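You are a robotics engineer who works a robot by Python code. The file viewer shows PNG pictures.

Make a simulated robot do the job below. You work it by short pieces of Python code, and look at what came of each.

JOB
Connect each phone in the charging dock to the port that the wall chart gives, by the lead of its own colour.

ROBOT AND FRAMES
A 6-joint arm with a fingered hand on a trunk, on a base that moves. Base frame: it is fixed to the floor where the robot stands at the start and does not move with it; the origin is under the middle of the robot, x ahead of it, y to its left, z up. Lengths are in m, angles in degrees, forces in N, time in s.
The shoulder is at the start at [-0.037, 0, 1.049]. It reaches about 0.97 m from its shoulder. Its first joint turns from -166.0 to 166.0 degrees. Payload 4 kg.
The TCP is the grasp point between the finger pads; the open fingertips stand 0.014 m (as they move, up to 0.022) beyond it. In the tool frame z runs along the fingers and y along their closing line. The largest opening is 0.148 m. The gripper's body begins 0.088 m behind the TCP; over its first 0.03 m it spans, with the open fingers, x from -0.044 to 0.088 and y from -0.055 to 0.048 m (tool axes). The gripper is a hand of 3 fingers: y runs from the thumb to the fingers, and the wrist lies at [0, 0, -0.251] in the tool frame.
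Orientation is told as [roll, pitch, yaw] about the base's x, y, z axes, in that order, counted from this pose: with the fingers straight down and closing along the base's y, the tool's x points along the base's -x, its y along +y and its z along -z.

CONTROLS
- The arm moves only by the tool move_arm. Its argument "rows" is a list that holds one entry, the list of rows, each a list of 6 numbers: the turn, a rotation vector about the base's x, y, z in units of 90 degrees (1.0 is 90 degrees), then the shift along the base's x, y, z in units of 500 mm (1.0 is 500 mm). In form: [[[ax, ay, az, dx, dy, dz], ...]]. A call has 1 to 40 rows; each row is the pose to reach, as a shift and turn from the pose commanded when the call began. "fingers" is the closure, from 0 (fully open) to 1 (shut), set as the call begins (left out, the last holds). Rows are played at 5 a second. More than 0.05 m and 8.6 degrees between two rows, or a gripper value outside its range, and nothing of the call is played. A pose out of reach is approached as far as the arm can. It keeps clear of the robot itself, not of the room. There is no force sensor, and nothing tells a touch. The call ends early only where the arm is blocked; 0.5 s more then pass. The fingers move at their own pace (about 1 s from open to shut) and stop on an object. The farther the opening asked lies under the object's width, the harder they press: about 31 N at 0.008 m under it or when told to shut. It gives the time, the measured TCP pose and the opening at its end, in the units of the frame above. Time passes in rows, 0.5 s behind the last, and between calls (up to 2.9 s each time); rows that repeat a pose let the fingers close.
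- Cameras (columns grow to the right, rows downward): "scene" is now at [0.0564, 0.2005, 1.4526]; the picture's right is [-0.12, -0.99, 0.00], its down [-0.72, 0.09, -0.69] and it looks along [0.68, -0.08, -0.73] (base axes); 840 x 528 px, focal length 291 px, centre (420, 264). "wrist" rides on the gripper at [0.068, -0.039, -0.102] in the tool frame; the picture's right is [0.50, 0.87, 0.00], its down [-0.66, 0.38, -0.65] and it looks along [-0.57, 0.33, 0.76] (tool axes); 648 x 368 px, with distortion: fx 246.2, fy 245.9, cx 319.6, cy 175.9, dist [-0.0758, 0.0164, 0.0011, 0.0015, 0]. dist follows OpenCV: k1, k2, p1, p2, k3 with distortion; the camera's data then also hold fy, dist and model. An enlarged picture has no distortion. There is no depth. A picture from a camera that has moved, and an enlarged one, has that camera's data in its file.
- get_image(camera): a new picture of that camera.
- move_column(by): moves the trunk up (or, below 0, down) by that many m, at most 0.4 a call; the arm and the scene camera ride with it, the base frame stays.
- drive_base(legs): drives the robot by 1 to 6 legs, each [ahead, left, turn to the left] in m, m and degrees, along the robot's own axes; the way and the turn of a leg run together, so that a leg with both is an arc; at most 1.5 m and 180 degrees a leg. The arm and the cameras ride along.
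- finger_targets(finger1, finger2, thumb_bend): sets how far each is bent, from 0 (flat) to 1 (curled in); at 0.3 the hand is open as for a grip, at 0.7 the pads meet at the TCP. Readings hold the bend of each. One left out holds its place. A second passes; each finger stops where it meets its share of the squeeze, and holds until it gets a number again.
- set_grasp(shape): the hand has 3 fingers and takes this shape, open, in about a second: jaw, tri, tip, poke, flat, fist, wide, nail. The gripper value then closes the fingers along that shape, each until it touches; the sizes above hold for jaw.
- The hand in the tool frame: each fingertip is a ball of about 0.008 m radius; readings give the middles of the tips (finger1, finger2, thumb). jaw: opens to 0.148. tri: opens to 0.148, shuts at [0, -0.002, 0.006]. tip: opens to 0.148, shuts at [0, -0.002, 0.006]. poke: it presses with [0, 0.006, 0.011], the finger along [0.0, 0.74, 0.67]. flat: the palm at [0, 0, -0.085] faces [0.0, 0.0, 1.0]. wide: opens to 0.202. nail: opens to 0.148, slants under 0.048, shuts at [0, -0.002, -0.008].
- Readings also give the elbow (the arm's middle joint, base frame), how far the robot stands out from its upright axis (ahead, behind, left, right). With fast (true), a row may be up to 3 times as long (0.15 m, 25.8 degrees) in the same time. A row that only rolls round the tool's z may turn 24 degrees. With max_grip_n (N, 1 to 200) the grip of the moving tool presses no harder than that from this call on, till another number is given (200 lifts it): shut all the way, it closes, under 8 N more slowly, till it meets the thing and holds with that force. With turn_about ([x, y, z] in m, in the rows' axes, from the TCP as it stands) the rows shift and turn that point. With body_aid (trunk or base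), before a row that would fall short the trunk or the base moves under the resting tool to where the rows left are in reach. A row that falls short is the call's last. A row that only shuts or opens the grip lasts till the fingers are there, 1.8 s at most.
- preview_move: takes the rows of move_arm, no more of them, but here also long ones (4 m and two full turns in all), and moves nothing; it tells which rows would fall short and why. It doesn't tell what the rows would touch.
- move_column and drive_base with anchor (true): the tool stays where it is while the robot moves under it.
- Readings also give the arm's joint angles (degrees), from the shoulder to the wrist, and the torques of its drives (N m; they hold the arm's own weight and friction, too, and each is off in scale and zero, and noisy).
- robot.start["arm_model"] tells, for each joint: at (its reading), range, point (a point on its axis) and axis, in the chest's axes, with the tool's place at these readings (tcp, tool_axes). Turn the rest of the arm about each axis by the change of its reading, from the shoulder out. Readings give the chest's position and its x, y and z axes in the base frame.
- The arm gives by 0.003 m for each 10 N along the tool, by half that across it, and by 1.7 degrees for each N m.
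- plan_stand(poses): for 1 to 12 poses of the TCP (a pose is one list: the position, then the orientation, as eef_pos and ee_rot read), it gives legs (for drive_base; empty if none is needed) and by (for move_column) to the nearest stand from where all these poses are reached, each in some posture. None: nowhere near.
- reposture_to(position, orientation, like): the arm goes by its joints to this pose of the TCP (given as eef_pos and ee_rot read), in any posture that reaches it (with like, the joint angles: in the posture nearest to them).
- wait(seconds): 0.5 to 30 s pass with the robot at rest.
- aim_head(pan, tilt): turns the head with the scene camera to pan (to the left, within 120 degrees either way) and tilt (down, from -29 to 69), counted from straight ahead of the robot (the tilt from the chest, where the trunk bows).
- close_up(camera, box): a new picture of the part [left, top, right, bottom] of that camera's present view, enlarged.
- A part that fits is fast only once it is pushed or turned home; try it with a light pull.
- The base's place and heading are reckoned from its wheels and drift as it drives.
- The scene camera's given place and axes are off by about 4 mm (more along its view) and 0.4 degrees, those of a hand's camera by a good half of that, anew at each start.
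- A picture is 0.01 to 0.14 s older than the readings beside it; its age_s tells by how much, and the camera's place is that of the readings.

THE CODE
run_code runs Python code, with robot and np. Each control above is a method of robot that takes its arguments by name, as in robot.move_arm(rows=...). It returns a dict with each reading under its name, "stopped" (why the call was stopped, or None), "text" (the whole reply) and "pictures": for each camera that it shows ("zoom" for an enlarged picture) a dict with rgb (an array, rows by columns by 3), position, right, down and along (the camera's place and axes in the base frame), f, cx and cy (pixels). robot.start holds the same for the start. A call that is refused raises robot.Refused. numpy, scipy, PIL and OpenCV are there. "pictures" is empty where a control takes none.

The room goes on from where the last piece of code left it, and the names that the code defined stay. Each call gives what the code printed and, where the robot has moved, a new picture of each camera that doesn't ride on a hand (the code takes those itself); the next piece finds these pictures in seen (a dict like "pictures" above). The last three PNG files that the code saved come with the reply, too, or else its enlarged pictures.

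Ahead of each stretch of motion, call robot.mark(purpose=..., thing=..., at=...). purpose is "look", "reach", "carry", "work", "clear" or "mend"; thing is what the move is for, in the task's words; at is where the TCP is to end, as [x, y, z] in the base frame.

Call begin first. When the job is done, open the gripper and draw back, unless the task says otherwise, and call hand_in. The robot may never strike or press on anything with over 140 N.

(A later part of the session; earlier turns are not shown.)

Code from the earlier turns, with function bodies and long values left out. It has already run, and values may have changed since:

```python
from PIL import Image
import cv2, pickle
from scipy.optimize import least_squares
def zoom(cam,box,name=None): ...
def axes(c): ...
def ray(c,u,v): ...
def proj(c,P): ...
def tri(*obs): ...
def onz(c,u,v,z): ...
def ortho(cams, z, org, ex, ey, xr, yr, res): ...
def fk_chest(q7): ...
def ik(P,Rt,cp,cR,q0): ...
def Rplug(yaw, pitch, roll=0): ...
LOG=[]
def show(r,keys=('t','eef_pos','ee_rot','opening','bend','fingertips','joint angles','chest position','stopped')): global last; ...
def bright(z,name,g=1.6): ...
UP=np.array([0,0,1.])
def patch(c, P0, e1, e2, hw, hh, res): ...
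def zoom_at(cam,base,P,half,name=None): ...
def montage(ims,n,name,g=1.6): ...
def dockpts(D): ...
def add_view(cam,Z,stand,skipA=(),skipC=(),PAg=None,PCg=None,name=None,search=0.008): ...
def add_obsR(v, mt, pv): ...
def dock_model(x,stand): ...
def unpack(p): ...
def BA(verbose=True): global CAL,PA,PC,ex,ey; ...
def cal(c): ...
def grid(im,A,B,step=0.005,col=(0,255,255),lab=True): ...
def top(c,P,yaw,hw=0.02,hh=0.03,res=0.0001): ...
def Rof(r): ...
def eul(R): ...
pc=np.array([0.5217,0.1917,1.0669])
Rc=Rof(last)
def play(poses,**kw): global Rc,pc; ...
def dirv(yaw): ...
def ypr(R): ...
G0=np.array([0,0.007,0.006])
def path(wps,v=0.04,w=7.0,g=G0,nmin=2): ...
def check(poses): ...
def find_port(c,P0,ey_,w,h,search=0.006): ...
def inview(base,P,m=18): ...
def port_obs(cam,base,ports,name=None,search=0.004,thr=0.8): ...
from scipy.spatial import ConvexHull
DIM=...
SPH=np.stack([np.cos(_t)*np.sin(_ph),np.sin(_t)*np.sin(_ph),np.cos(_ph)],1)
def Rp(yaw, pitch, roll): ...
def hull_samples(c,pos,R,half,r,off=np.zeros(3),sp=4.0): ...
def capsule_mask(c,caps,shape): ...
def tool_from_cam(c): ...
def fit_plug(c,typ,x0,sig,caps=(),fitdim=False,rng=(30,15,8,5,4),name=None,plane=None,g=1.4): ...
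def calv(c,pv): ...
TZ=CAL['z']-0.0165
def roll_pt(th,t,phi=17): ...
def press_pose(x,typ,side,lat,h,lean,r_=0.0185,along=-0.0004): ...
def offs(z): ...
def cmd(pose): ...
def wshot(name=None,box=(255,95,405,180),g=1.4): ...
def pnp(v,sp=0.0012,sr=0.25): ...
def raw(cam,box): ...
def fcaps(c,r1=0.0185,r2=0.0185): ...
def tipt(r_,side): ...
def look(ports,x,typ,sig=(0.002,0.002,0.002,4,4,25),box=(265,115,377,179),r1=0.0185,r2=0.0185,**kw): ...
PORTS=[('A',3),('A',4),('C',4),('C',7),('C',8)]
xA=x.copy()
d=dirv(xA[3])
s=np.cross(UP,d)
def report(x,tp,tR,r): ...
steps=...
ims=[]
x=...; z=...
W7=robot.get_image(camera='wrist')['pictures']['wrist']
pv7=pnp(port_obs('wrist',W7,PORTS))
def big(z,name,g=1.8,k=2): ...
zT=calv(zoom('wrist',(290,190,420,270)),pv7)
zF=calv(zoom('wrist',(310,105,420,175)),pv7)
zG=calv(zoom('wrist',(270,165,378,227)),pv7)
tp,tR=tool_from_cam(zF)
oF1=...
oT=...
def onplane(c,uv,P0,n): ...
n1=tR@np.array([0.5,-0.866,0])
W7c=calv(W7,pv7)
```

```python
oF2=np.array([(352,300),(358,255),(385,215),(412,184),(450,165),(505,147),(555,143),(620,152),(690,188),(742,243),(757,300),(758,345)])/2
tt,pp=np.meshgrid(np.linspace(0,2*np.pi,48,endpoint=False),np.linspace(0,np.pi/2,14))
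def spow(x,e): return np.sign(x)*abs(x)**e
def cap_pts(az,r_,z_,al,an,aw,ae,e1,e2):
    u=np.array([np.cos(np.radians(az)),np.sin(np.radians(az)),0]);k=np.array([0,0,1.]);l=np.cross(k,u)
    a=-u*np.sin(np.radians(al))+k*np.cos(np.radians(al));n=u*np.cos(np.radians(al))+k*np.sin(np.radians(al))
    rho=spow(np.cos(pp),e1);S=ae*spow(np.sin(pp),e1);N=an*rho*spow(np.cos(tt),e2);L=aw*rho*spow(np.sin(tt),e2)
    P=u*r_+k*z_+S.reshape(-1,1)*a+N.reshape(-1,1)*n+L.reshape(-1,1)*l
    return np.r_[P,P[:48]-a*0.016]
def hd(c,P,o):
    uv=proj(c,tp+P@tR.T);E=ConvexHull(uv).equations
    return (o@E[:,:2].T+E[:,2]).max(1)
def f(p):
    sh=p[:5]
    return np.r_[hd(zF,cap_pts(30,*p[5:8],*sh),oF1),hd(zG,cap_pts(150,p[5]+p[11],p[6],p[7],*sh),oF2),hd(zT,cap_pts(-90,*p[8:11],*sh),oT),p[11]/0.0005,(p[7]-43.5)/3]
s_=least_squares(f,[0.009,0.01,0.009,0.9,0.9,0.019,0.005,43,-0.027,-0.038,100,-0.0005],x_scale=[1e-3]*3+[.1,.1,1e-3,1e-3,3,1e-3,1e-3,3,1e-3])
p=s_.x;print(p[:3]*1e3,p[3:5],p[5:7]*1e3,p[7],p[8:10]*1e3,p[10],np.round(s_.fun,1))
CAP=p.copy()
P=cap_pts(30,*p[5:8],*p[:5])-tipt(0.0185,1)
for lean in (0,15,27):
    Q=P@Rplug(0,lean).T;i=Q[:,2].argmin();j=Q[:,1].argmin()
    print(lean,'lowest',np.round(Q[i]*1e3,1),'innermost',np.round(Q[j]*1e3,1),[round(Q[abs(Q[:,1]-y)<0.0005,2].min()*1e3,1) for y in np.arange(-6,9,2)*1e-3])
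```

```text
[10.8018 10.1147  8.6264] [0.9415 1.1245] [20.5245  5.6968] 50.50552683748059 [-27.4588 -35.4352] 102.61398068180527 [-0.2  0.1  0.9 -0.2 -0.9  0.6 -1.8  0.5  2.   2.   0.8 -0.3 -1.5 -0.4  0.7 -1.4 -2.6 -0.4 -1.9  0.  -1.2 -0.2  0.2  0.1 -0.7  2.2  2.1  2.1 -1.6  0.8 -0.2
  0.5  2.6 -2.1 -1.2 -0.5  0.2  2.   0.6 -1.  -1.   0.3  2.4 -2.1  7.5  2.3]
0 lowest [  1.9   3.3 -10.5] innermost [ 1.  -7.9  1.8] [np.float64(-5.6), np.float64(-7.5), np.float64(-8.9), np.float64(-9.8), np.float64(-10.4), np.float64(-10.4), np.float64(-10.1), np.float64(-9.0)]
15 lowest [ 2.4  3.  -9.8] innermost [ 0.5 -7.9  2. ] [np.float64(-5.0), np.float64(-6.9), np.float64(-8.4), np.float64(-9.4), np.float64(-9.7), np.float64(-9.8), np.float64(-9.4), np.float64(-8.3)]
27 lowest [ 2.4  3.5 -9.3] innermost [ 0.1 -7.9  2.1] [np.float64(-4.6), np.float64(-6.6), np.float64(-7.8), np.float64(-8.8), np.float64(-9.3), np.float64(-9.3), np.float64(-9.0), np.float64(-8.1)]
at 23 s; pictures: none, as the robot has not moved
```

```python
z=calv(zoom('wrist',(265,115,377,179)),pv7)
dp,dR=offs(z);xA=x.copy();xA[2]=TZ+0.0039;xA[4:]=0
d=dirv(xA[3]);s=np.cross(UP,d)
def press_pose(x,typ,side,lat,h,lean,r_=0.0185,along=-0.002,roll=0):
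    d=dirv(x[3]);s=np.cross(UP,d)*side
    B=np.array([x[0],x[1],TZ])+d*along+s*(DIM[typ]['W']/2-0.0001+lat)+UP*h
    R=Rplug(x[3],lean,-roll*side);return B-R@tipt(r_,side),R
def look(ports,x,typ,sig=(0.003,0.003,0.002,4,4,25),box=(265,115,377,179),r1=0.0185,r2=0.0185,alts=(),**kw):
    W=robot.get_image(camera='wrist')['pictures']['wrist']
    pv=pnp(port_obs('wrist',W,ports)) if ports else np.zeros(6)
    z=calv(zoom('wrist',box),pv);tp,tR=tool_from_cam(z);KEEP.append(z)
    try: xx,vis=fit_plug(z,typ,x,sig,caps=fcaps(z,r1,r2),**kw)
    except Exception as e: print('fit failed',e);xx=np.array(x);vis=cv2.resize(np.clip(z['rgb']*1.4,0,255).astype(np.uint8),None,fx=1.5,fy=1.5)
    return xx,vis,z,tp,tR
KEEP=[]
robot.mark(purpose='mend',thing='pink lead, large plug: tip it on edge',at=list(map(float,pc)))
steps=[[(0.0075,0.018,1),(0.003,0.024,2),(-0.005,0.024,4),(-0.0075,0.021,4),(-0.0075,0.018,4),(-0.0075,0.0168,4),(-0.0075,0.0158,4)],[(-0.006,0.0158,4),(-0.0045,0.0158,4)],[(-0.003,0.0157,4),(-0.0015,0.0155,4)]]
ims=[];x=xA.copy()
for st in steps:
    r=play([cmd(press_pose(xA,'A',1,l,h,27,roll=ro)) for l,h,ro in st])
    x,vis,z,tp,tR=look(PORTS,x,'A');ims.append(cv2.resize(vis,None,fx=0.66,fy=0.66,interpolation=cv2.INTER_AREA));report(x,tp,tR,r)
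montage(ims,2,'a.png',1)
```

```text
{'t': 24.8, 'eef_pos': [0.6315, 0.188, 0.8208], 'fingertips': [[0.0156, 0.0103, 0.0063], [-0.0179, 0.0097, 0.0058], [0.0, 0.0283, -0.0388]], 'joint angles': [2.0, -6.7, 0.0, 128.5, -18.5, 18.6, 21.7], 'joint torques': [1.61, -7.98, -0.56, -3.81, 0.05, 0.27, 0.03], 'stopped': None}
  err mm [-0.1  0.5  3.8] deg [ 0.19 -0.34  0.05]
pnp n 4 rms mm 0.024 pv [-0.71 -1.6   0.24] [-0.11  0.08  0.26]
fit A [0.6373 0.2072 0.803 ] [16.6  0.3 -1.2] dims  n 46 inl 44 med px 0.16 sd [0.68 0.23 0.55] [0.9 0.9 1.1]
  F1 along,lat,h [-2.  -6.6 18.2] plug along,lat,up [-0.1 -0.1  3.8] roll -1.2
{'t': 25.7, 'eef_pos': [0.63, 0.1914, 0.8203], 'fingertips': [[0.0187, 0.0076, 0.004], [-0.0179, 0.0097, 0.0058], [0.0, 0.0283, -0.0388]], 'joint angles': [1.5, -6.7, 0.0, 128.5, -19.7, 18.8, 23.3], 'joint torques': [0.12, -8.63, -0.43, -4.43, 0.29, 0.07, 0.02], 'stopped': None}
  err mm [-0.8  1.   3.3] deg [ 0.19 -0.34  0.05]
pnp n 4 rms mm 0.019 pv [-0.97 -0.72  0.75] [-0.04  0.13  0.12]
fit A [0.6371 0.2075 0.803 ] [16.5 -0.  -0.6] dims  n 57 inl 52 med px 0.18 sd [0.45 0.19 0.45] [0.8 0.8 0.8]
  F1 along,lat,h [-2.1 -4.1 18. ] plug along,lat,up [-0.1  0.2  3.8] roll -0.6
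{'t': 26.8, 'eef_pos': [0.6299, 0.1944, 0.8164], 'fingertips': [[0.0266, 0.006, 0.0044], [-0.0179, 0.0097, 0.0058], [0.0, 0.0283, -0.0388]], 'joint angles': [0.9, -6.3, 0.0, 128.4, -21.0, 18.9, 25.0], 'joint torques': [0.75, -10.77, -0.36, -6.81, -0.1, -0.23, 0.21], 'stopped': None}
  err mm [-0.   1.2 -0.3] deg [ 0.23 -0.12  0.04]
pnp n 4 rms mm 0.031 pv [-0.5  -0.5   0.21] [-0.16 -0.02  0.16]
fit A [0.6369 0.2086 0.803 ] [16.1 -0.1 -0.2] dims  n 69 inl 69 med px 0.12 sd [0.35 0.19 0.35] [0.6 0.8 0.7]
  F1 along,lat,h [-1.4 -0.9 15.2] plug along,lat,up [-0.   1.4  3.7] roll -0.2
at 27 s; pictures: scene, a.png
```

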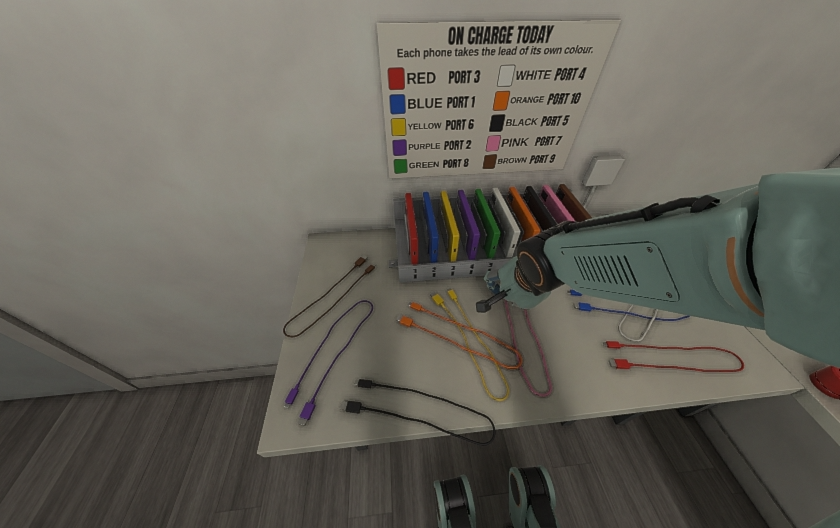

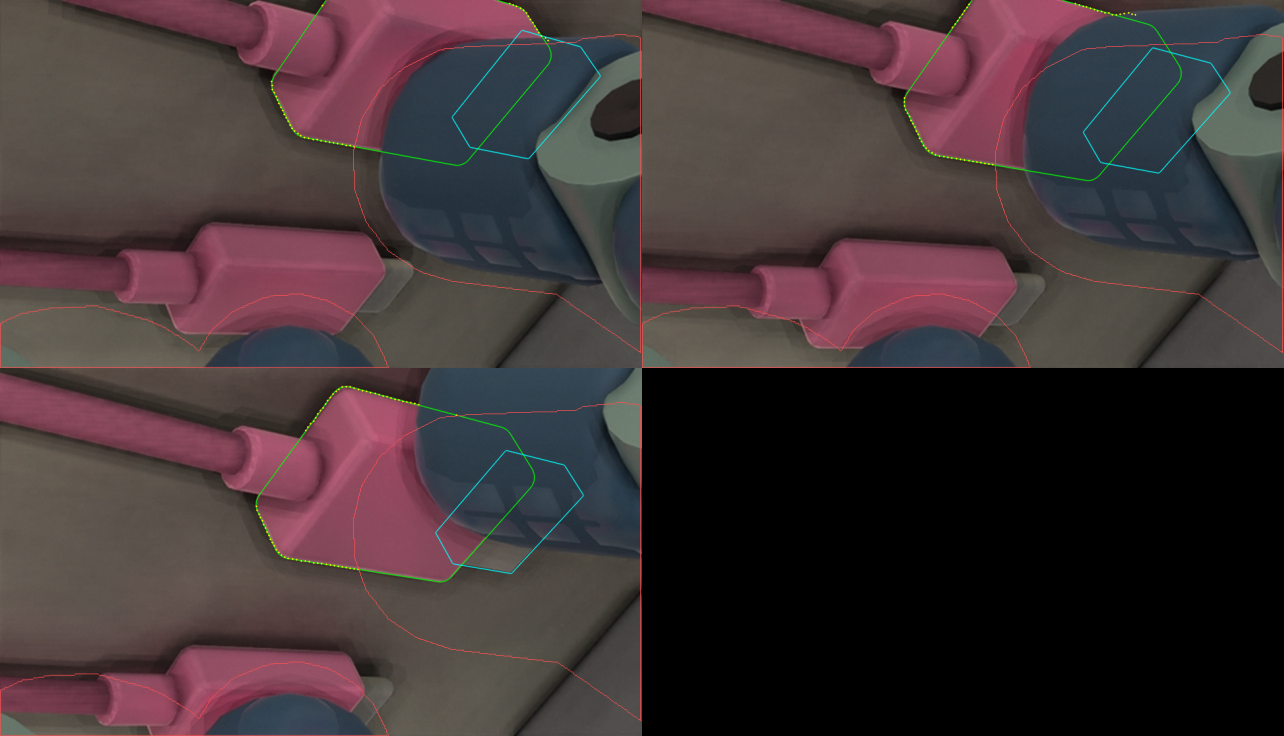

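```python
W8=robot.get_image(camera='wrist')['pictures']['wrist'];big(W8,'a.png',1.4)
for L in LOG[-4:]: print(L['t'],L['bend'],L['opening'],L['fingertips'])
print(last['text'])
```

```text
22.6 [0.64, 0.65, 1.0] 0.0359 [[0.0167, 0.0094, 0.0064], [-0.0148, 0.0096, 0.0064], [0.0, 0.0283, -0.0388]]
24.8 [0.64, 0.64, 1.0] 0.0354 [[0.0156, 0.0103, 0.0063], [-0.0179, 0.0097, 0.0058], [0.0, 0.0283, -0.0388]]
25.7 [0.64, 0.64, 1.0] 0.0354 [[0.0187, 0.0076, 0.004], [-0.0179, 0.0097, 0.0058], [0.0, 0.0283, -0.0388]]
26.8 [0.6, 0.64, 1.0] 0.0401 [[0.0266, 0.006, 0.0044], [-0.0179, 0.0097, 0.0058], [0.0, 0.0283, -0.0388]]
t: 26.8
eef_pos: [0.6299, 0.1944, 0.8164]
ee_rot: [27.1, -3.8, -73.6]
opening: 0.0401
shape: fingers
bend: [0.6, 0.64, 1.0]
fingertips: [[0.0266, 0.006, 0.0044], [-0.0179, 0.0097, 0.0058], [0.0, 0.0283, -0.0388]]
joint angles: [0.9, -6.3, 0.0, 128.4, -21.0, 18.9, 25.0]
joint torques: [0.75, -10.77, -0.36, -6.81, -0.1, -0.23, 0.21]
elbow: [0.2687, 0.0693, 1.2618]
joints allow a turn about the tool's z of: [150.0, -200.0]
trunk travel left (down, up): [-0.05, 0.267]
robot x, y, heading: [0.21, 0.0432, 24.7]
stands out: [0.473, 0.314, 0.344, 0.26]
chest position: [0.1643, 0.0213, 0.9016]
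chest axes: [[0.8827, 0.4062, -0.2362], [-0.418, 0.9084, 0.0], [0.2146, 0.0987, 0.9717]]
head pan, tilt: [-6.8, 46.6]
at 27 s; pictures: a.png
```

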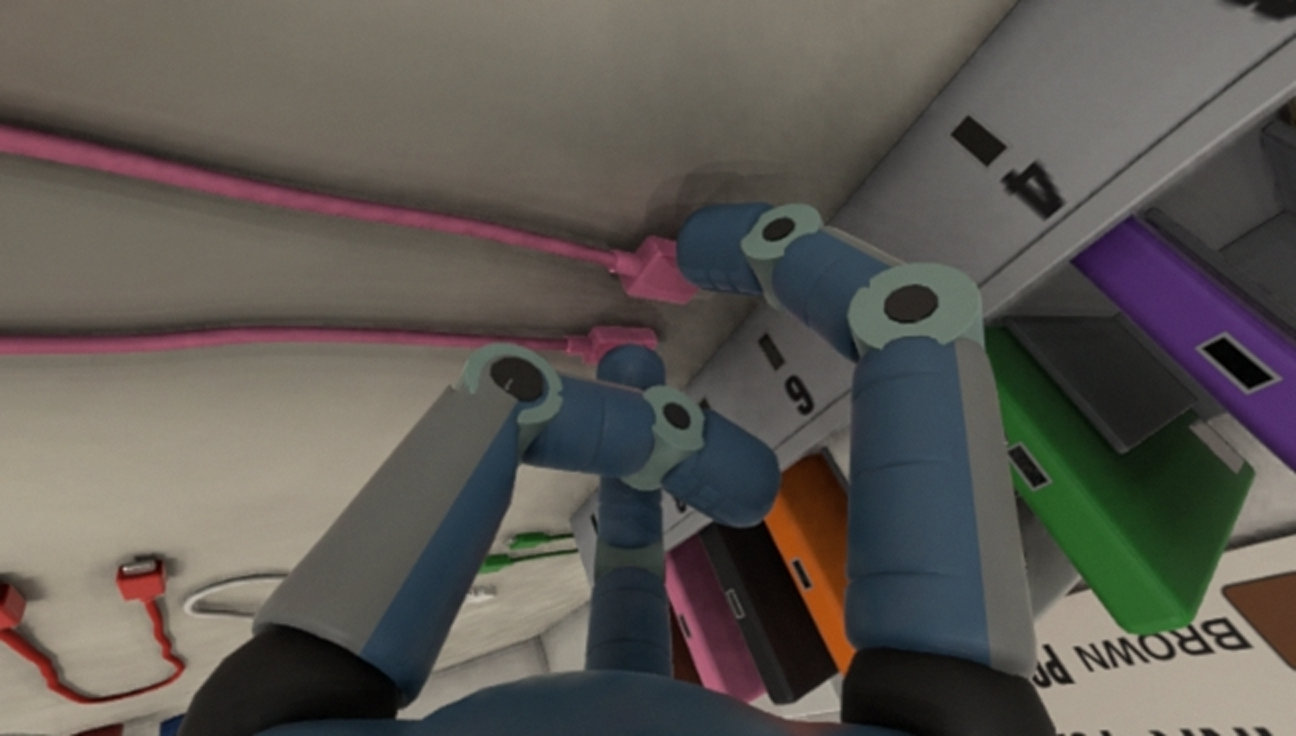

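```python
xA=x.copy();xA[2]=TZ+0.0039;xA[4:]=0;xA[3]=16.4
d=dirv(xA[3]);s=np.cross(UP,d)
dp,dR=offs(z)
B=np.r_[xA[:2],TZ]+s*(0.0078+0.003)+UP*0.028
R=Rplug(xA[3],8);ptcp=B-R@np.array([0.038,0.022,0.013])
poses=path([(pc+Rc@G0+UP*0.012,ypr(Rc)),(ptcp+dp+R@G0,(xA[3],8,0))],v=0.015)
check(poses)
robot.mark(purpose='mend',thing='pink lead, large plug: tip it on edge',at=list(map(float,poses[-1][0])))
r=play(poses)
r=robot.finger_targets(finger1=0.5,finger2=0.648);show(r)
W8=robot.get_image(camera='wrist')['pictures']['wrist'];big(W8,'a.png',1.4)
```

```text
rows 6 end [  8.  -2. 113.   2.  47.  -0.] min|J5| 20 max step [ 3.  3.  6.  7. 10.  8.] ikerr 0.0
{'t': 28.5, 'eef_pos': [0.6225, 0.1733, 0.838], 'fingertips': [[0.0156, 0.0099, 0.0056], [-0.0179, 0.0097, 0.0058], [0.0, 0.0283, -0.0388]], 'joint angles': [7.5, -1.9, 0.0, 113.4, 2.5, 46.6, -0.4], 'joint torques': [0.6, -13.08, -0.71, -6.95, 0.02, -0.17, 0.15], 'stopped': None}
  err mm [-1.1 -0.6  0.3] deg [ 0.3  -0.33 -0.  ]
{'t': 29.4, 'eef_pos': [0.6225, 0.1733, 0.838], 'ee_rot': [8.4, 0.1, -73.6], 'opening': 0.0437, 'bend': [0.51, 0.64, 1.0], 'fingertips': [[0.0374, 0.022, 0.0065], [-0.0179, 0.0097, 0.0058], [0.0, 0.0283, -0.0388]], 'joint angles': [7.5, -1.9, 0.0, 113.5, 2.4, 46.6, -0.3], 'chest position': [0.1642, 0.0212, 0.9016], 'stopped': None}
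at 29 s; pictures: scene, a.png
```

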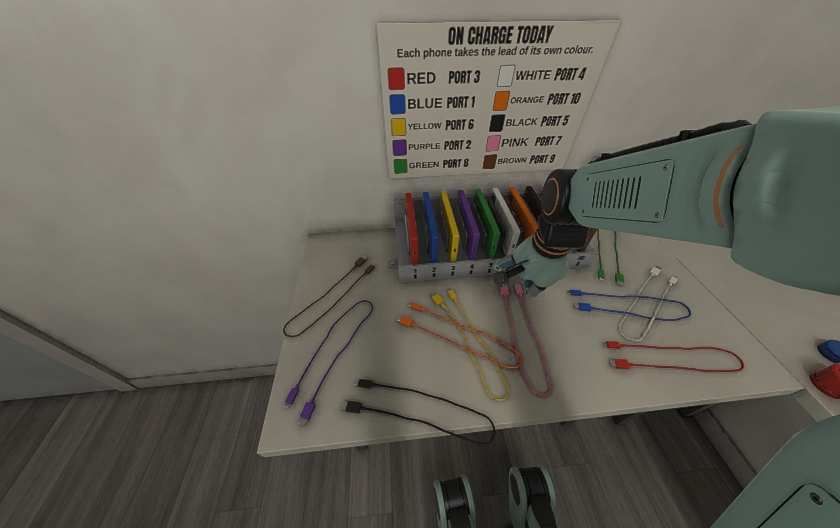

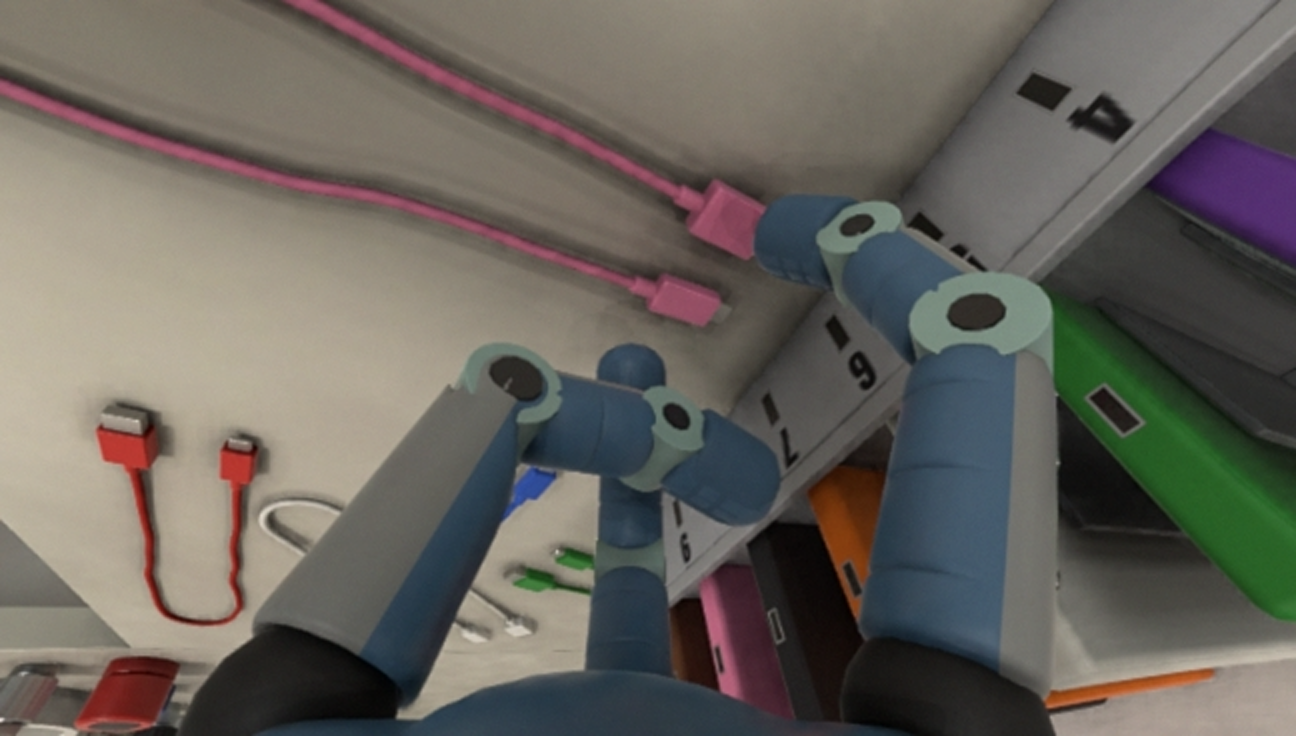

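```python
PORTS=[('A',4),('A',6),('A',7),('C',5),('C',7),('C',8),('C',9)]
pv8=pnp(port_obs('wrist',W8,PORTS))
zF=calv(zoom('wrist',(335,80,465,160)),pv8)
tp,tR=tool_from_cam(zF);n1=tR@np.array([0.5,-0.866,0])
def rz(P): return np.round(np.array([P[0]*0.866+P[1]*0.5,P[2]])*1e3,1)
W8c=calv(W8,pv8)
print('DIP',rz(tR.T@(onplane(W8c,(428.5,112.3),tp+n1*0.0095,n1)-tp)),'PIP',rz(tR.T@(onplane(W8c,(488,156),tp+n1*0.011,n1)-tp)))
x8,vis=fit_plug(zF,'A',xA,(0.003,0.003,0.0002,4,0.5,0.5),caps=fcaps(zF,0.044,0.02))
uv=proj(zF,tp+tR@np.array([0.0378,0.0218,0.0057])+SPH*0.008);h=cv2.convexHull(np.round(uv*1.5).astype(np.int32));cv2.polylines(vis,[h],True,(255,255,0),1,cv2.LINE_AA)
Image.fromarray(vis).save('a.png')
S=seen['scene'];zS=cal(zoom_at('scene',cal(S),xA[:3],45));vis=np.clip(zS['rgb']*1.6,0,255).astype(np.uint8)
uv=proj(zS,tp+tR@np.array([0.0378,0.0218,0.0057])+SPH*0.008);h=cv2.convexHull(np.round(uv).astype(np.int32));cv2.polylines(vis,[h],True,(255,255,0),1,cv2.LINE_AA)
Image.fromarray(vis).save('b.png')
```

```text
pnp n 7 rms mm 0.022 pv [ 0.2  -0.35  0.51] [-0.03 -0.05  0.05]
DIP [ 55.7 -12.9] PIP [ 61.  -46.5]
fit A [0.6381 0.207  0.803 ] [16.4  0.1 -0. ] dims  n 90 inl 90 med px 0.08 sd [0.1  0.03 0.15] [0.2 0.4 0.4]
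at 29 s; pictures: a.png, b.png
```

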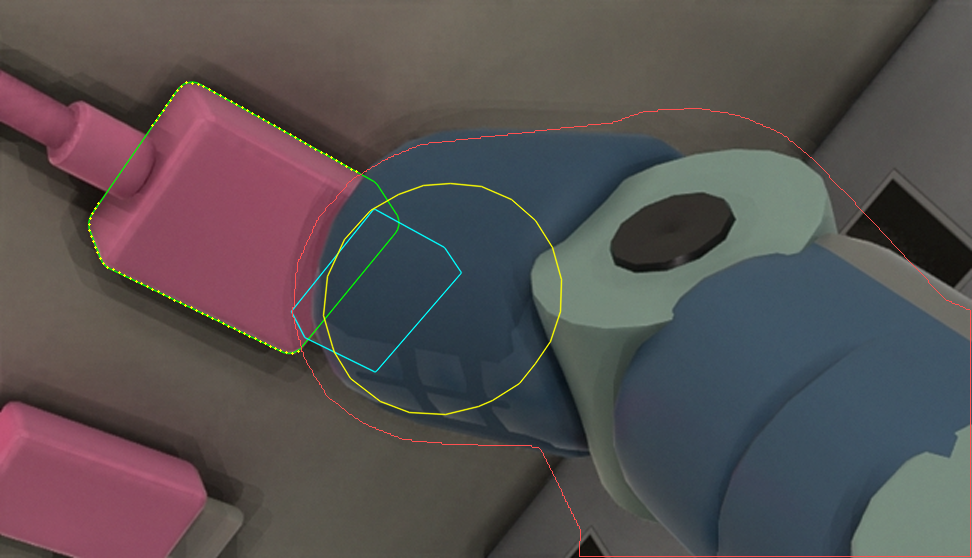

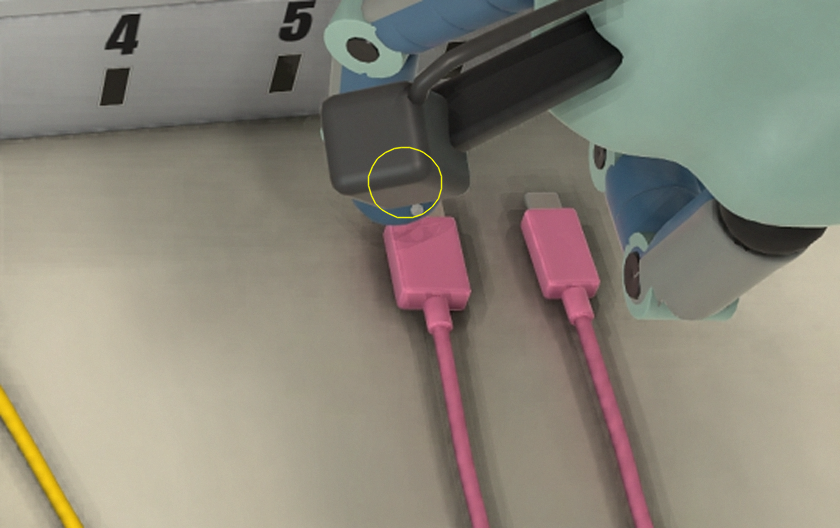

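```python
robot.mark(purpose='mend',thing='pink lead, large plug: tip it on edge',at=list(map(float,pc)))
r=robot.finger_targets(finger1=0.0);show(r)
r=robot.wait(seconds=0.5);show(r)
W8=robot.get_image(camera='wrist')['pictures']['wrist'];big(W8,'a.png',1.4)
pv8=pnp(port_obs('wrist',W8,PORTS))
zF=calv(zoom('wrist',(315,75,445,155)),pv8);tp,tR=tool_from_cam(zF)
vis=cv2.resize(np.clip(zF['rgb']*1.6,0,255).astype(np.uint8),None,fx=1.5,fy=1.5)
uv=proj(zF,tp+tR@(np.array(r['fingertips'][0])-[0,0,0.0006])+SPH*0.008);h=cv2.convexHull(np.round(uv*1.5).astype(np.int32));cv2.polylines(vis,[h],True,(255,255,0),1,cv2.LINE_AA)
Image.fromarray(vis).save('b.png')
```

```text
{'t': 30.7, 'eef_pos': [0.6225, 0.1733, 0.838], 'ee_rot': [8.4, 0.1, -73.6], 'opening': 0.0802, 'bend': [0.14, 0.64, 0.99], 'fingertips': [[0.0868, 0.051, -0.0057], [-0.0179, 0.0097, 0.0058], [0.0, 0.0283, -0.0388]], 'joint angles': [7.5, -1.9, 0.0, 113.5, 2.4, 46.6, -0.3], 'chest position': [0.1642, 0.0212, 0.9016], 'stopped': None}
{'t': 31.2, 'eef_pos': [0.6225, 0.1733, 0.838], 'ee_rot': [8.4, 0.1, -73.6], 'opening': 0.0876, 'bend': [0.04, 0.64, 1.0], 'fingertips': [[0.096, 0.0548, -0.0115], [-0.0179, 0.0097, 0.0058], [0.0, 0.0283, -0.0388]], 'joint angles': [7.5, -1.9, 0.0, 113.5, 2.4, 46.6, -0.3], 'chest position': [0.1642, 0.0212, 0.9016], 'stopped': None}
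pnp n 6 rms mm 0.024 pv [ 0.16 -0.51  0.58] [ 0.01 -0.08  0.02]
at 31 s; pictures: scene, a.png, b.png
```

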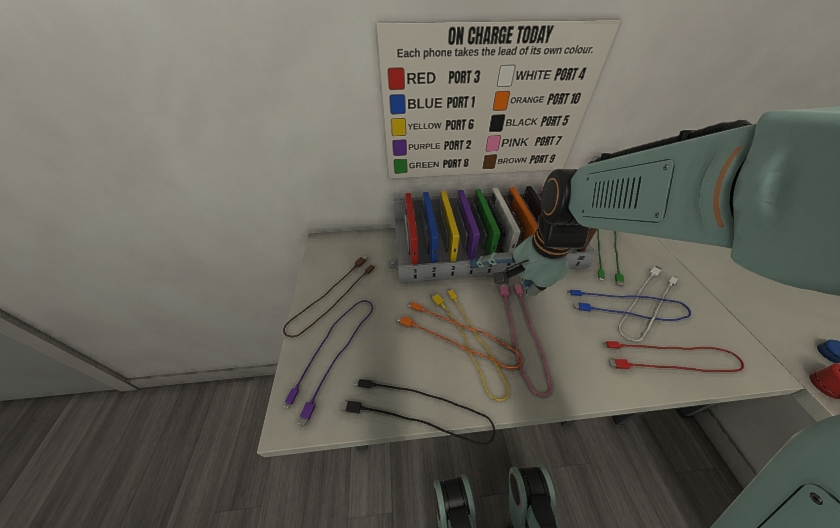

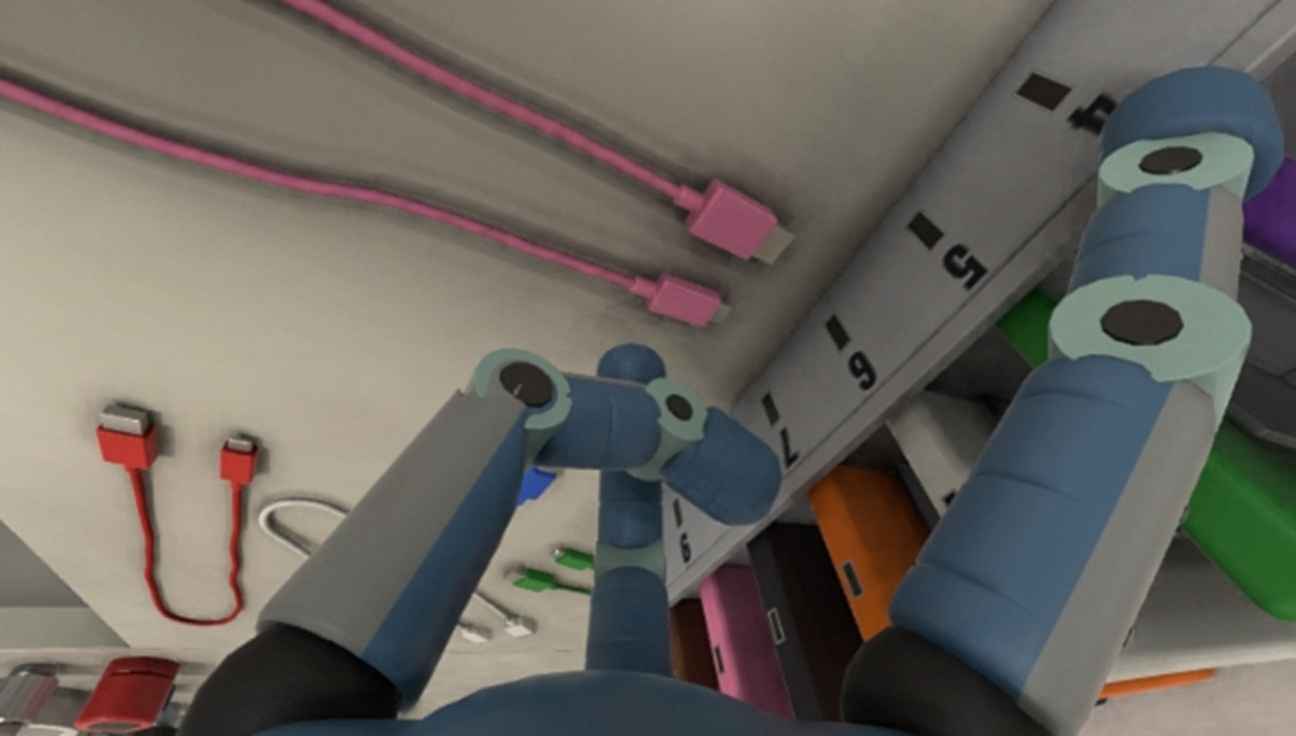

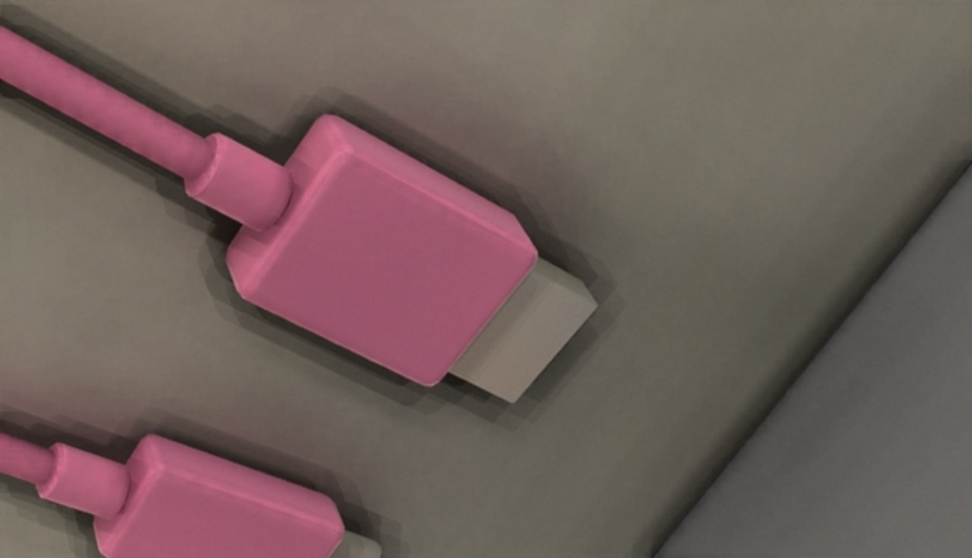

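```python
Ws=cal(robot.start['pictures']['wrist']);tps,tRs=tool_from_cam(Ws);n1=tRs@np.array([0.5,-0.866,0])
print('b=0.3 DIP',rz(tRs.T@(onplane(Ws,(490,91.5),tps+n1*0.0095,n1)-tps)),'PIP',rz(tRs.T@(onplane(Ws,(507.5,156.5),tps+n1*0.011,n1)-tps)))
robot.mark(purpose='mend',thing='pink lead, large plug: tip it on edge',at=list(map(float,pc)))
r=robot.finger_targets(finger1=0.3);show(r)
xA=x8.copy();xA[4:]=0;d=dirv(xA[3]);s=np.cross(UP,d)
dp,dR=offs(zF)
TP1=np.array([0.071,0.041,0.0055])
def press2(x,typ,lat,h,tip,lean=0,roll=4,along=0.0,side=1,dyaw=0):
    d=dirv(x[3]);s=np.cross(UP,d)*side
    B=np.array([x[0],x[1],TZ])+d*along+s*(DIM[typ]['W']/2-0.0001+lat)+UP*h
    R=Rplug(x[3]+dyaw,lean,-roll*side);return B-R@tip,R
pt,R=cmd(press2(xA,'A',0.0025,0.026,TP1))
poses=path([(pt+R@G0,ypr(R))],v=0.02);check(poses)
r=play(poses)
W9=robot.get_image(camera='wrist')['pictures']['wrist'];big(W9,'a.png',1.4)
S=seen['scene'];bright(zoom_at('scene',cal(S),xA[:3],60),'b.png',1.5)
```

```text
b=0.3 DIP [ 76.5 -16.8] PIP [ 64.6 -49.1]
{'t': 32.1, 'eef_pos': [0.6225, 0.1733, 0.838], 'ee_rot': [8.4, 0.1, -73.6], 'opening': 0.0699, 'bend': [0.3, 0.64, 1.0], 'fingertips': [[0.071, 0.0415, 0.0059], [-0.0179, 0.0097, 0.0058], [0.0, 0.0283, -0.0388]], 'joint angles': [7.5, -1.9, 0.0, 113.5, 2.4, 46.6, -0.3], 'chest position': [0.1642, 0.0212, 0.9016], 'stopped': None}
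rows 4 end [ 10.   1. 109.  -2.  57.  -0.] min|J5| 49 max step [1. 1. 1. 1. 3. 0.] ikerr 0.0
{'t': 33.3, 'eef_pos': [0.6154, 0.1372, 0.8393], 'fingertips': [[0.0706, 0.0407, 0.0064], [-0.0179, 0.0097, 0.0058], [0.0, 0.0283, -0.0388]], 'joint angles': [10.0, 0.7, 0.0, 109.5, -2.1, 56.5, -0.1], 'joint torques': [0.99, -13.63, -0.47, -7.33, -0.06, 0.06, 0.15], 'stopped': None}
  err mm [-1.8  0.9  2.2] deg [ 0.18 -0.05 -0.21]
at 33 s; pictures: scene, a.png, b.png
```

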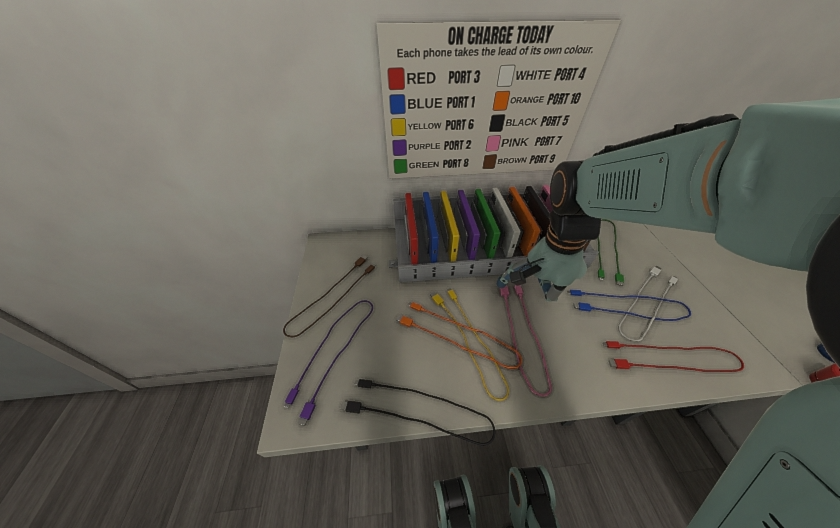

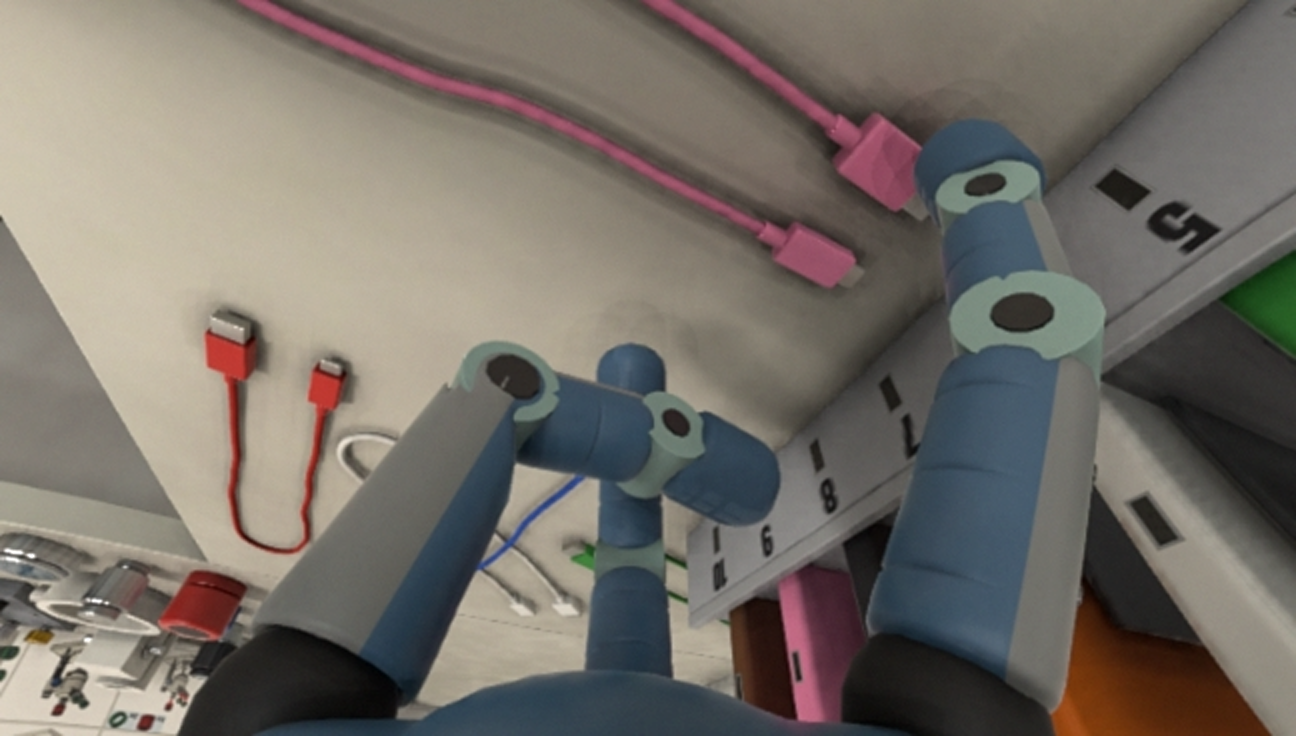

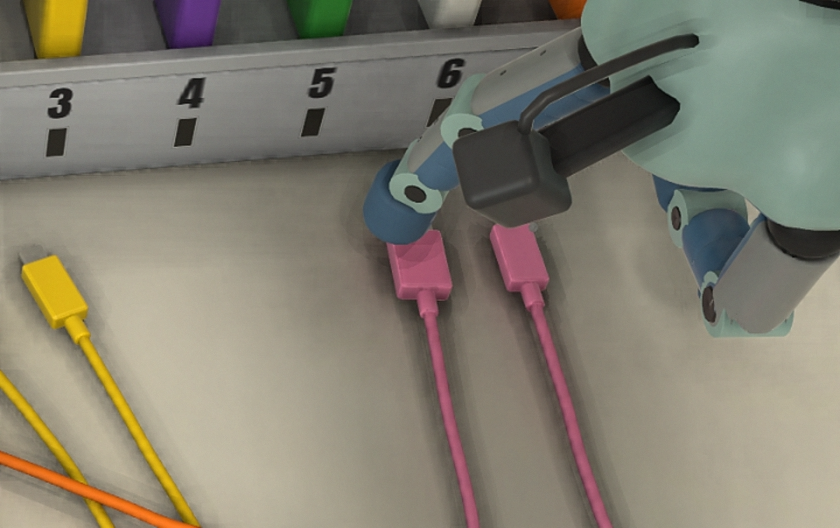

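```python
PORTS=[('A',5),('A',7),('A',8),('A',10),('C',6),('C',9)]
pv9=pnp(port_obs('wrist',W9,PORTS))
BOX2=(410,35,540,125)
def ball(vis,z,P,k=1.5,col=(255,255,0),r=0.008):
    uv=proj(z,P+SPH*r);h=cv2.convexHull(np.round(uv*k).astype(np.int32));cv2.polylines(vis,[h],True,col,1,cv2.LINE_AA)
zF=calv(zoom('wrist',BOX2),pv9);tp,tR=tool_from_cam(zF)
def fcaps(c,r1=0.0185,r2=0.0185):
    tp,tR=tool_from_cam(c);caps=[]
    for s,r_ in((1,r1),(-1,r2)):
        u=np.array([s*0.866,0.5,0]);k=np.array([0,0,1.]);I=lambda a:np.interp(r_,[0.008,0.0188,0.043,0.082],a)
        t=u*(r_+0.001)+k*0.0055;d=u*I([0.025,0.0348,0.0557,0.0765])+k*I([-0.010,-0.0112,-0.0129,-0.0168]);p=u*I([0.042,0.048,0.061,0.0646])+k*I([-0.039,-0.0413,-0.0465,-0.049]);m=u*0.033+k*(-0.095)
        caps+=[(t,d,0.0112),(d,p,0.012),(p,m,0.014)]
    caps+=[(np.array([0,0.028,-0.038]),np.array([0,0.0056,-0.035]),0.0112),(np.array([0,0.0056,-0.035]),np.array([0,-0.027,-0.041]),0.012),(np.array([0,-0.027,-0.041]),np.array([0,-0.035,-0.095]),0.014)]
    return [(tp+tR@a,tp+tR@b,r) for a,b,r in caps]
x9,vis=fit_plug(zF,'A',xA,(0.003,0.003,0.0002,4,0.5,0.5),caps=fcaps(zF,0.082,0.02));ball(vis,zF,tp+tR@TP1)
Image.fromarray(vis).save('a.png')
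zS=cal(zoom_at('scene',cal(S),xA[:3],30))
xs,vis=fit_plug(zS,'A',xA,(0.003,0.003,0.0002,4,0.5,0.5),caps=fcaps(zF,0.082,0.02));ball(vis,zS,tp+tR@TP1)
Image.fromarray(vis).save('b.png')
B=tp+tR@TP1-x9[:3];print(B@d,B@s-0.0078,B[2]+x9[2]-TZ)
```

```text
pnp n 6 rms mm 0.043 pv [-0.26 -0.32  1.33] [ 0.02 -0.05  0.03]
fit A [0.6381 0.2068 0.8031] [16.4  0.1  0.1] dims  n 91 inl 91 med px 0.11 sd [0.09 0.02 0.15] [0.2 0.4 0.4]
fit A [0.6375 0.2072 0.8031] [16.4  0.2  0.1] dims  n 75 inl 75 med px 0.17 sd [0.18 0.04 0.2 ] [0.3 0.5 0.5]
-3.528478418172534e-05 0.0025226938651211565 0.026910804152354806
at 33 s; pictures: a.png, b.png
```

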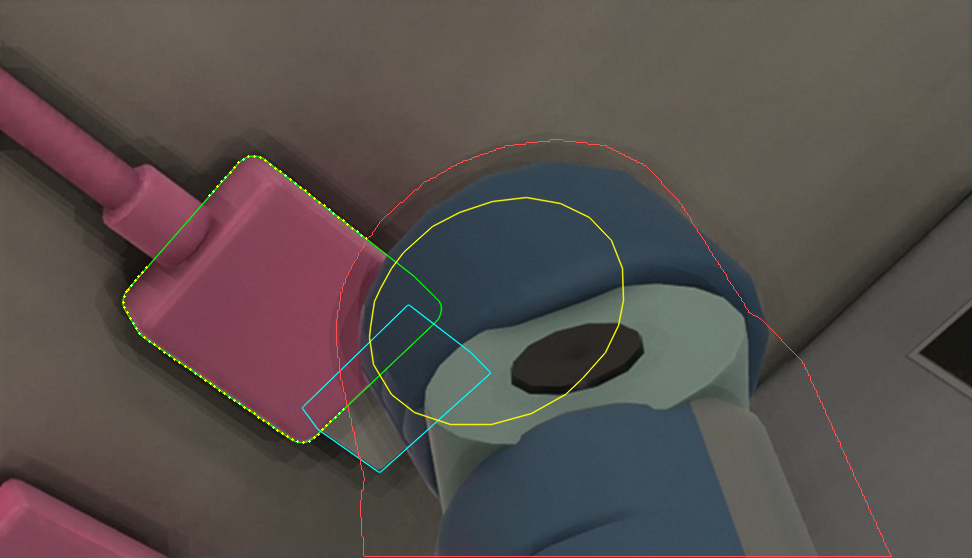

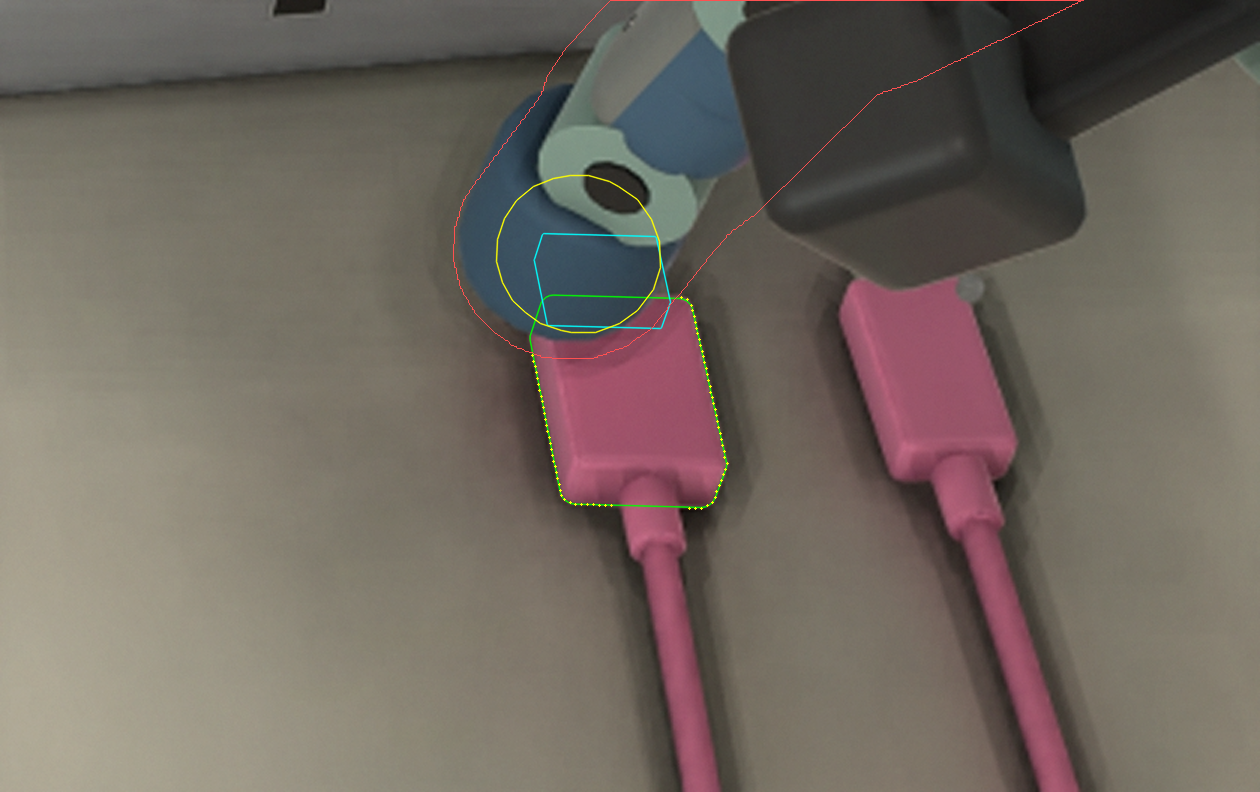

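```python
dp,dR=offs(zF);xA=x9.copy();xA[4:]=0
def report(x,tp,tR,tip,typ='A'):
    B=tp+tR@tip-xA[:3];print('  tip along,lat,h',np.round(np.array([B@d,B@s-DIM[typ]['W']/2,B[2]+xA[2]-TZ])*1e3,1),'plug along,lat,up',np.round(np.array([(x[:3]-xA[:3])@d,(x[:3]-xA[:3])@s,x[2]-TZ])*1e3,1),'roll',round(x[5],1))
def tipped(x0,typ,th,side=1,slip=0):
    D=DIM[typ];t=np.radians(th);dd=dirv(x0[3]);ss=np.cross(UP,dd)*side;w,T=D['W']/2,D['T']/2
    c=np.r_[x0[:2],TZ]+ss*(w-w*np.cos(t)+T*np.sin(t)-slip)+UP*(w*np.sin(t)+T*np.cos(t)-0.0005*np.sin(2*t))
    return np.r_[c,x0[3],0,-th*side]
robot.mark(purpose='mend',thing='pink lead, large plug: tip it on edge',at=list(map(float,pc)))
steps=[[(0.001,0.022),(0.0005,0.018),(0.0005,0.016),(0.0005,0.0145)],[(0.002,0.0143),(0.0035,0.014)],[(0.005,0.0135),(0.0065,0.013)]]
ims=[];ZZ=[]
for st,thg in zip(steps,(0,20,40)):
    r=play([cmd(press2(xA,'A',l,h,TP1)) for l,h in st])
    x,vis,z,tp,tR=look(PORTS,tipped(xA,'A',thg),'A',box=BOX2,r1=0.082,r2=0.02);ims.append(cv2.resize(vis,None,fx=0.66,fy=0.66,interpolation=cv2.INTER_AREA));report(x,tp,tR,TP1)
    ims.append(cv2.resize(np.clip(zoom_at('scene',cal(S),xA[:3],36)['rgb']*1.4,0,255).astype(np.uint8),(586,368)))
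montage(ims,2,'a.png',1)
```

```text
{'t': 34.5, 'eef_pos': [0.617, 0.1346, 0.8259], 'fingertips': [[0.0718, 0.0417, 0.0063], [-0.0179, 0.0097, 0.0058], [0.0, 0.0283, -0.0388]], 'joint angles': [10.2, 1.7, 0.0, 110.3, -2.0, 54.6, -0.3], 'joint torques': [1.61, -14.17, -0.55, -6.09, 0.12, 0.06, 0.07], 'stopped': None}
  err mm [-0.9  0.2  1.5] deg [ 0.13  0.09 -0.17]
pnp n 5 rms mm 0.013 pv [-0.24  0.26  0.01] [-0.01  0.07  0.13]
fit A [0.6379 0.2072 0.8039] [16.  -1.6 -5.6] dims  n 75 inl 75 med px 0.06 sd [0.16 0.05 0.33] [0.4 1.8 0.7]
  tip along,lat,h [ 0.8  0.9 15. ] plug along,lat,up [-0.1  0.4  4.7] roll -5.6
{'t': 35.4, 'eef_pos': [0.6158, 0.1377, 0.8271], 'fingertips': [[0.0723, 0.0426, 0.0055], [-0.0179, 0.0097, 0.0058], [0.0, 0.0283, -0.0388]], 'joint angles': [9.7, 1.7, 0.0, 110.4, -2.1, 54.6, 0.3], 'joint torques': [0.98, -13.74, -0.77, -7.14, -0.05, 0.1, 0.11], 'stopped': None}
  err mm [-1.2  0.4  3.2] deg [ 0.13  0.09 -0.27]
pnp n 4 rms mm 0.011 pv [0.64 1.13 0.13] [-0.04 -0.03  0.17]
fit A [0.637  0.2091 0.8061] [ 16.6   0.3 -27.2] dims  n 73 inl 73 med px 0.08 sd [0.17 0.03 0.3 ] [0.3 0.9 0.8]
  tip along,lat,h [ 0.9  3.8 15.3] plug along,lat,up [-0.4  2.5  6.9] roll -27.2
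{'t': 36.7, 'eef_pos': [0.6155, 0.1399, 0.8232], 'fingertips': [[0.0723, 0.0426, 0.0055], [-0.0179, 0.0097, 0.0058], [0.0, 0.0283, -0.0388]], 'joint angles': [9.3, 1.9, 0.0, 110.5, -2.4, 54.4, 0.8], 'joint torques': [1.25, -14.18, -0.4, -7.06, 0.08, 0.08, 0.14], 'stopped': None}
  err mm [-0.7 -0.2  0.3] deg [ 0.    0.16 -0.28]
pnp n 5 rms mm 0.017 pv [1.08 0.11 1.46] [-0.24  0.08  0.12]
fit A [0.6394 0.207  0.8021] [ 16.7   1.  -25.6] dims  n 78 inl 56 med px 0.19 sd [0.27 0.05 0.44] [0.4 1.6 2. ]
  tip along,lat,h [ 0.7  6.3 12.7] plug along,lat,up [ 1.2 -0.1  2.9] roll -25.6
at 37 s; pictures: scene, a.png
```

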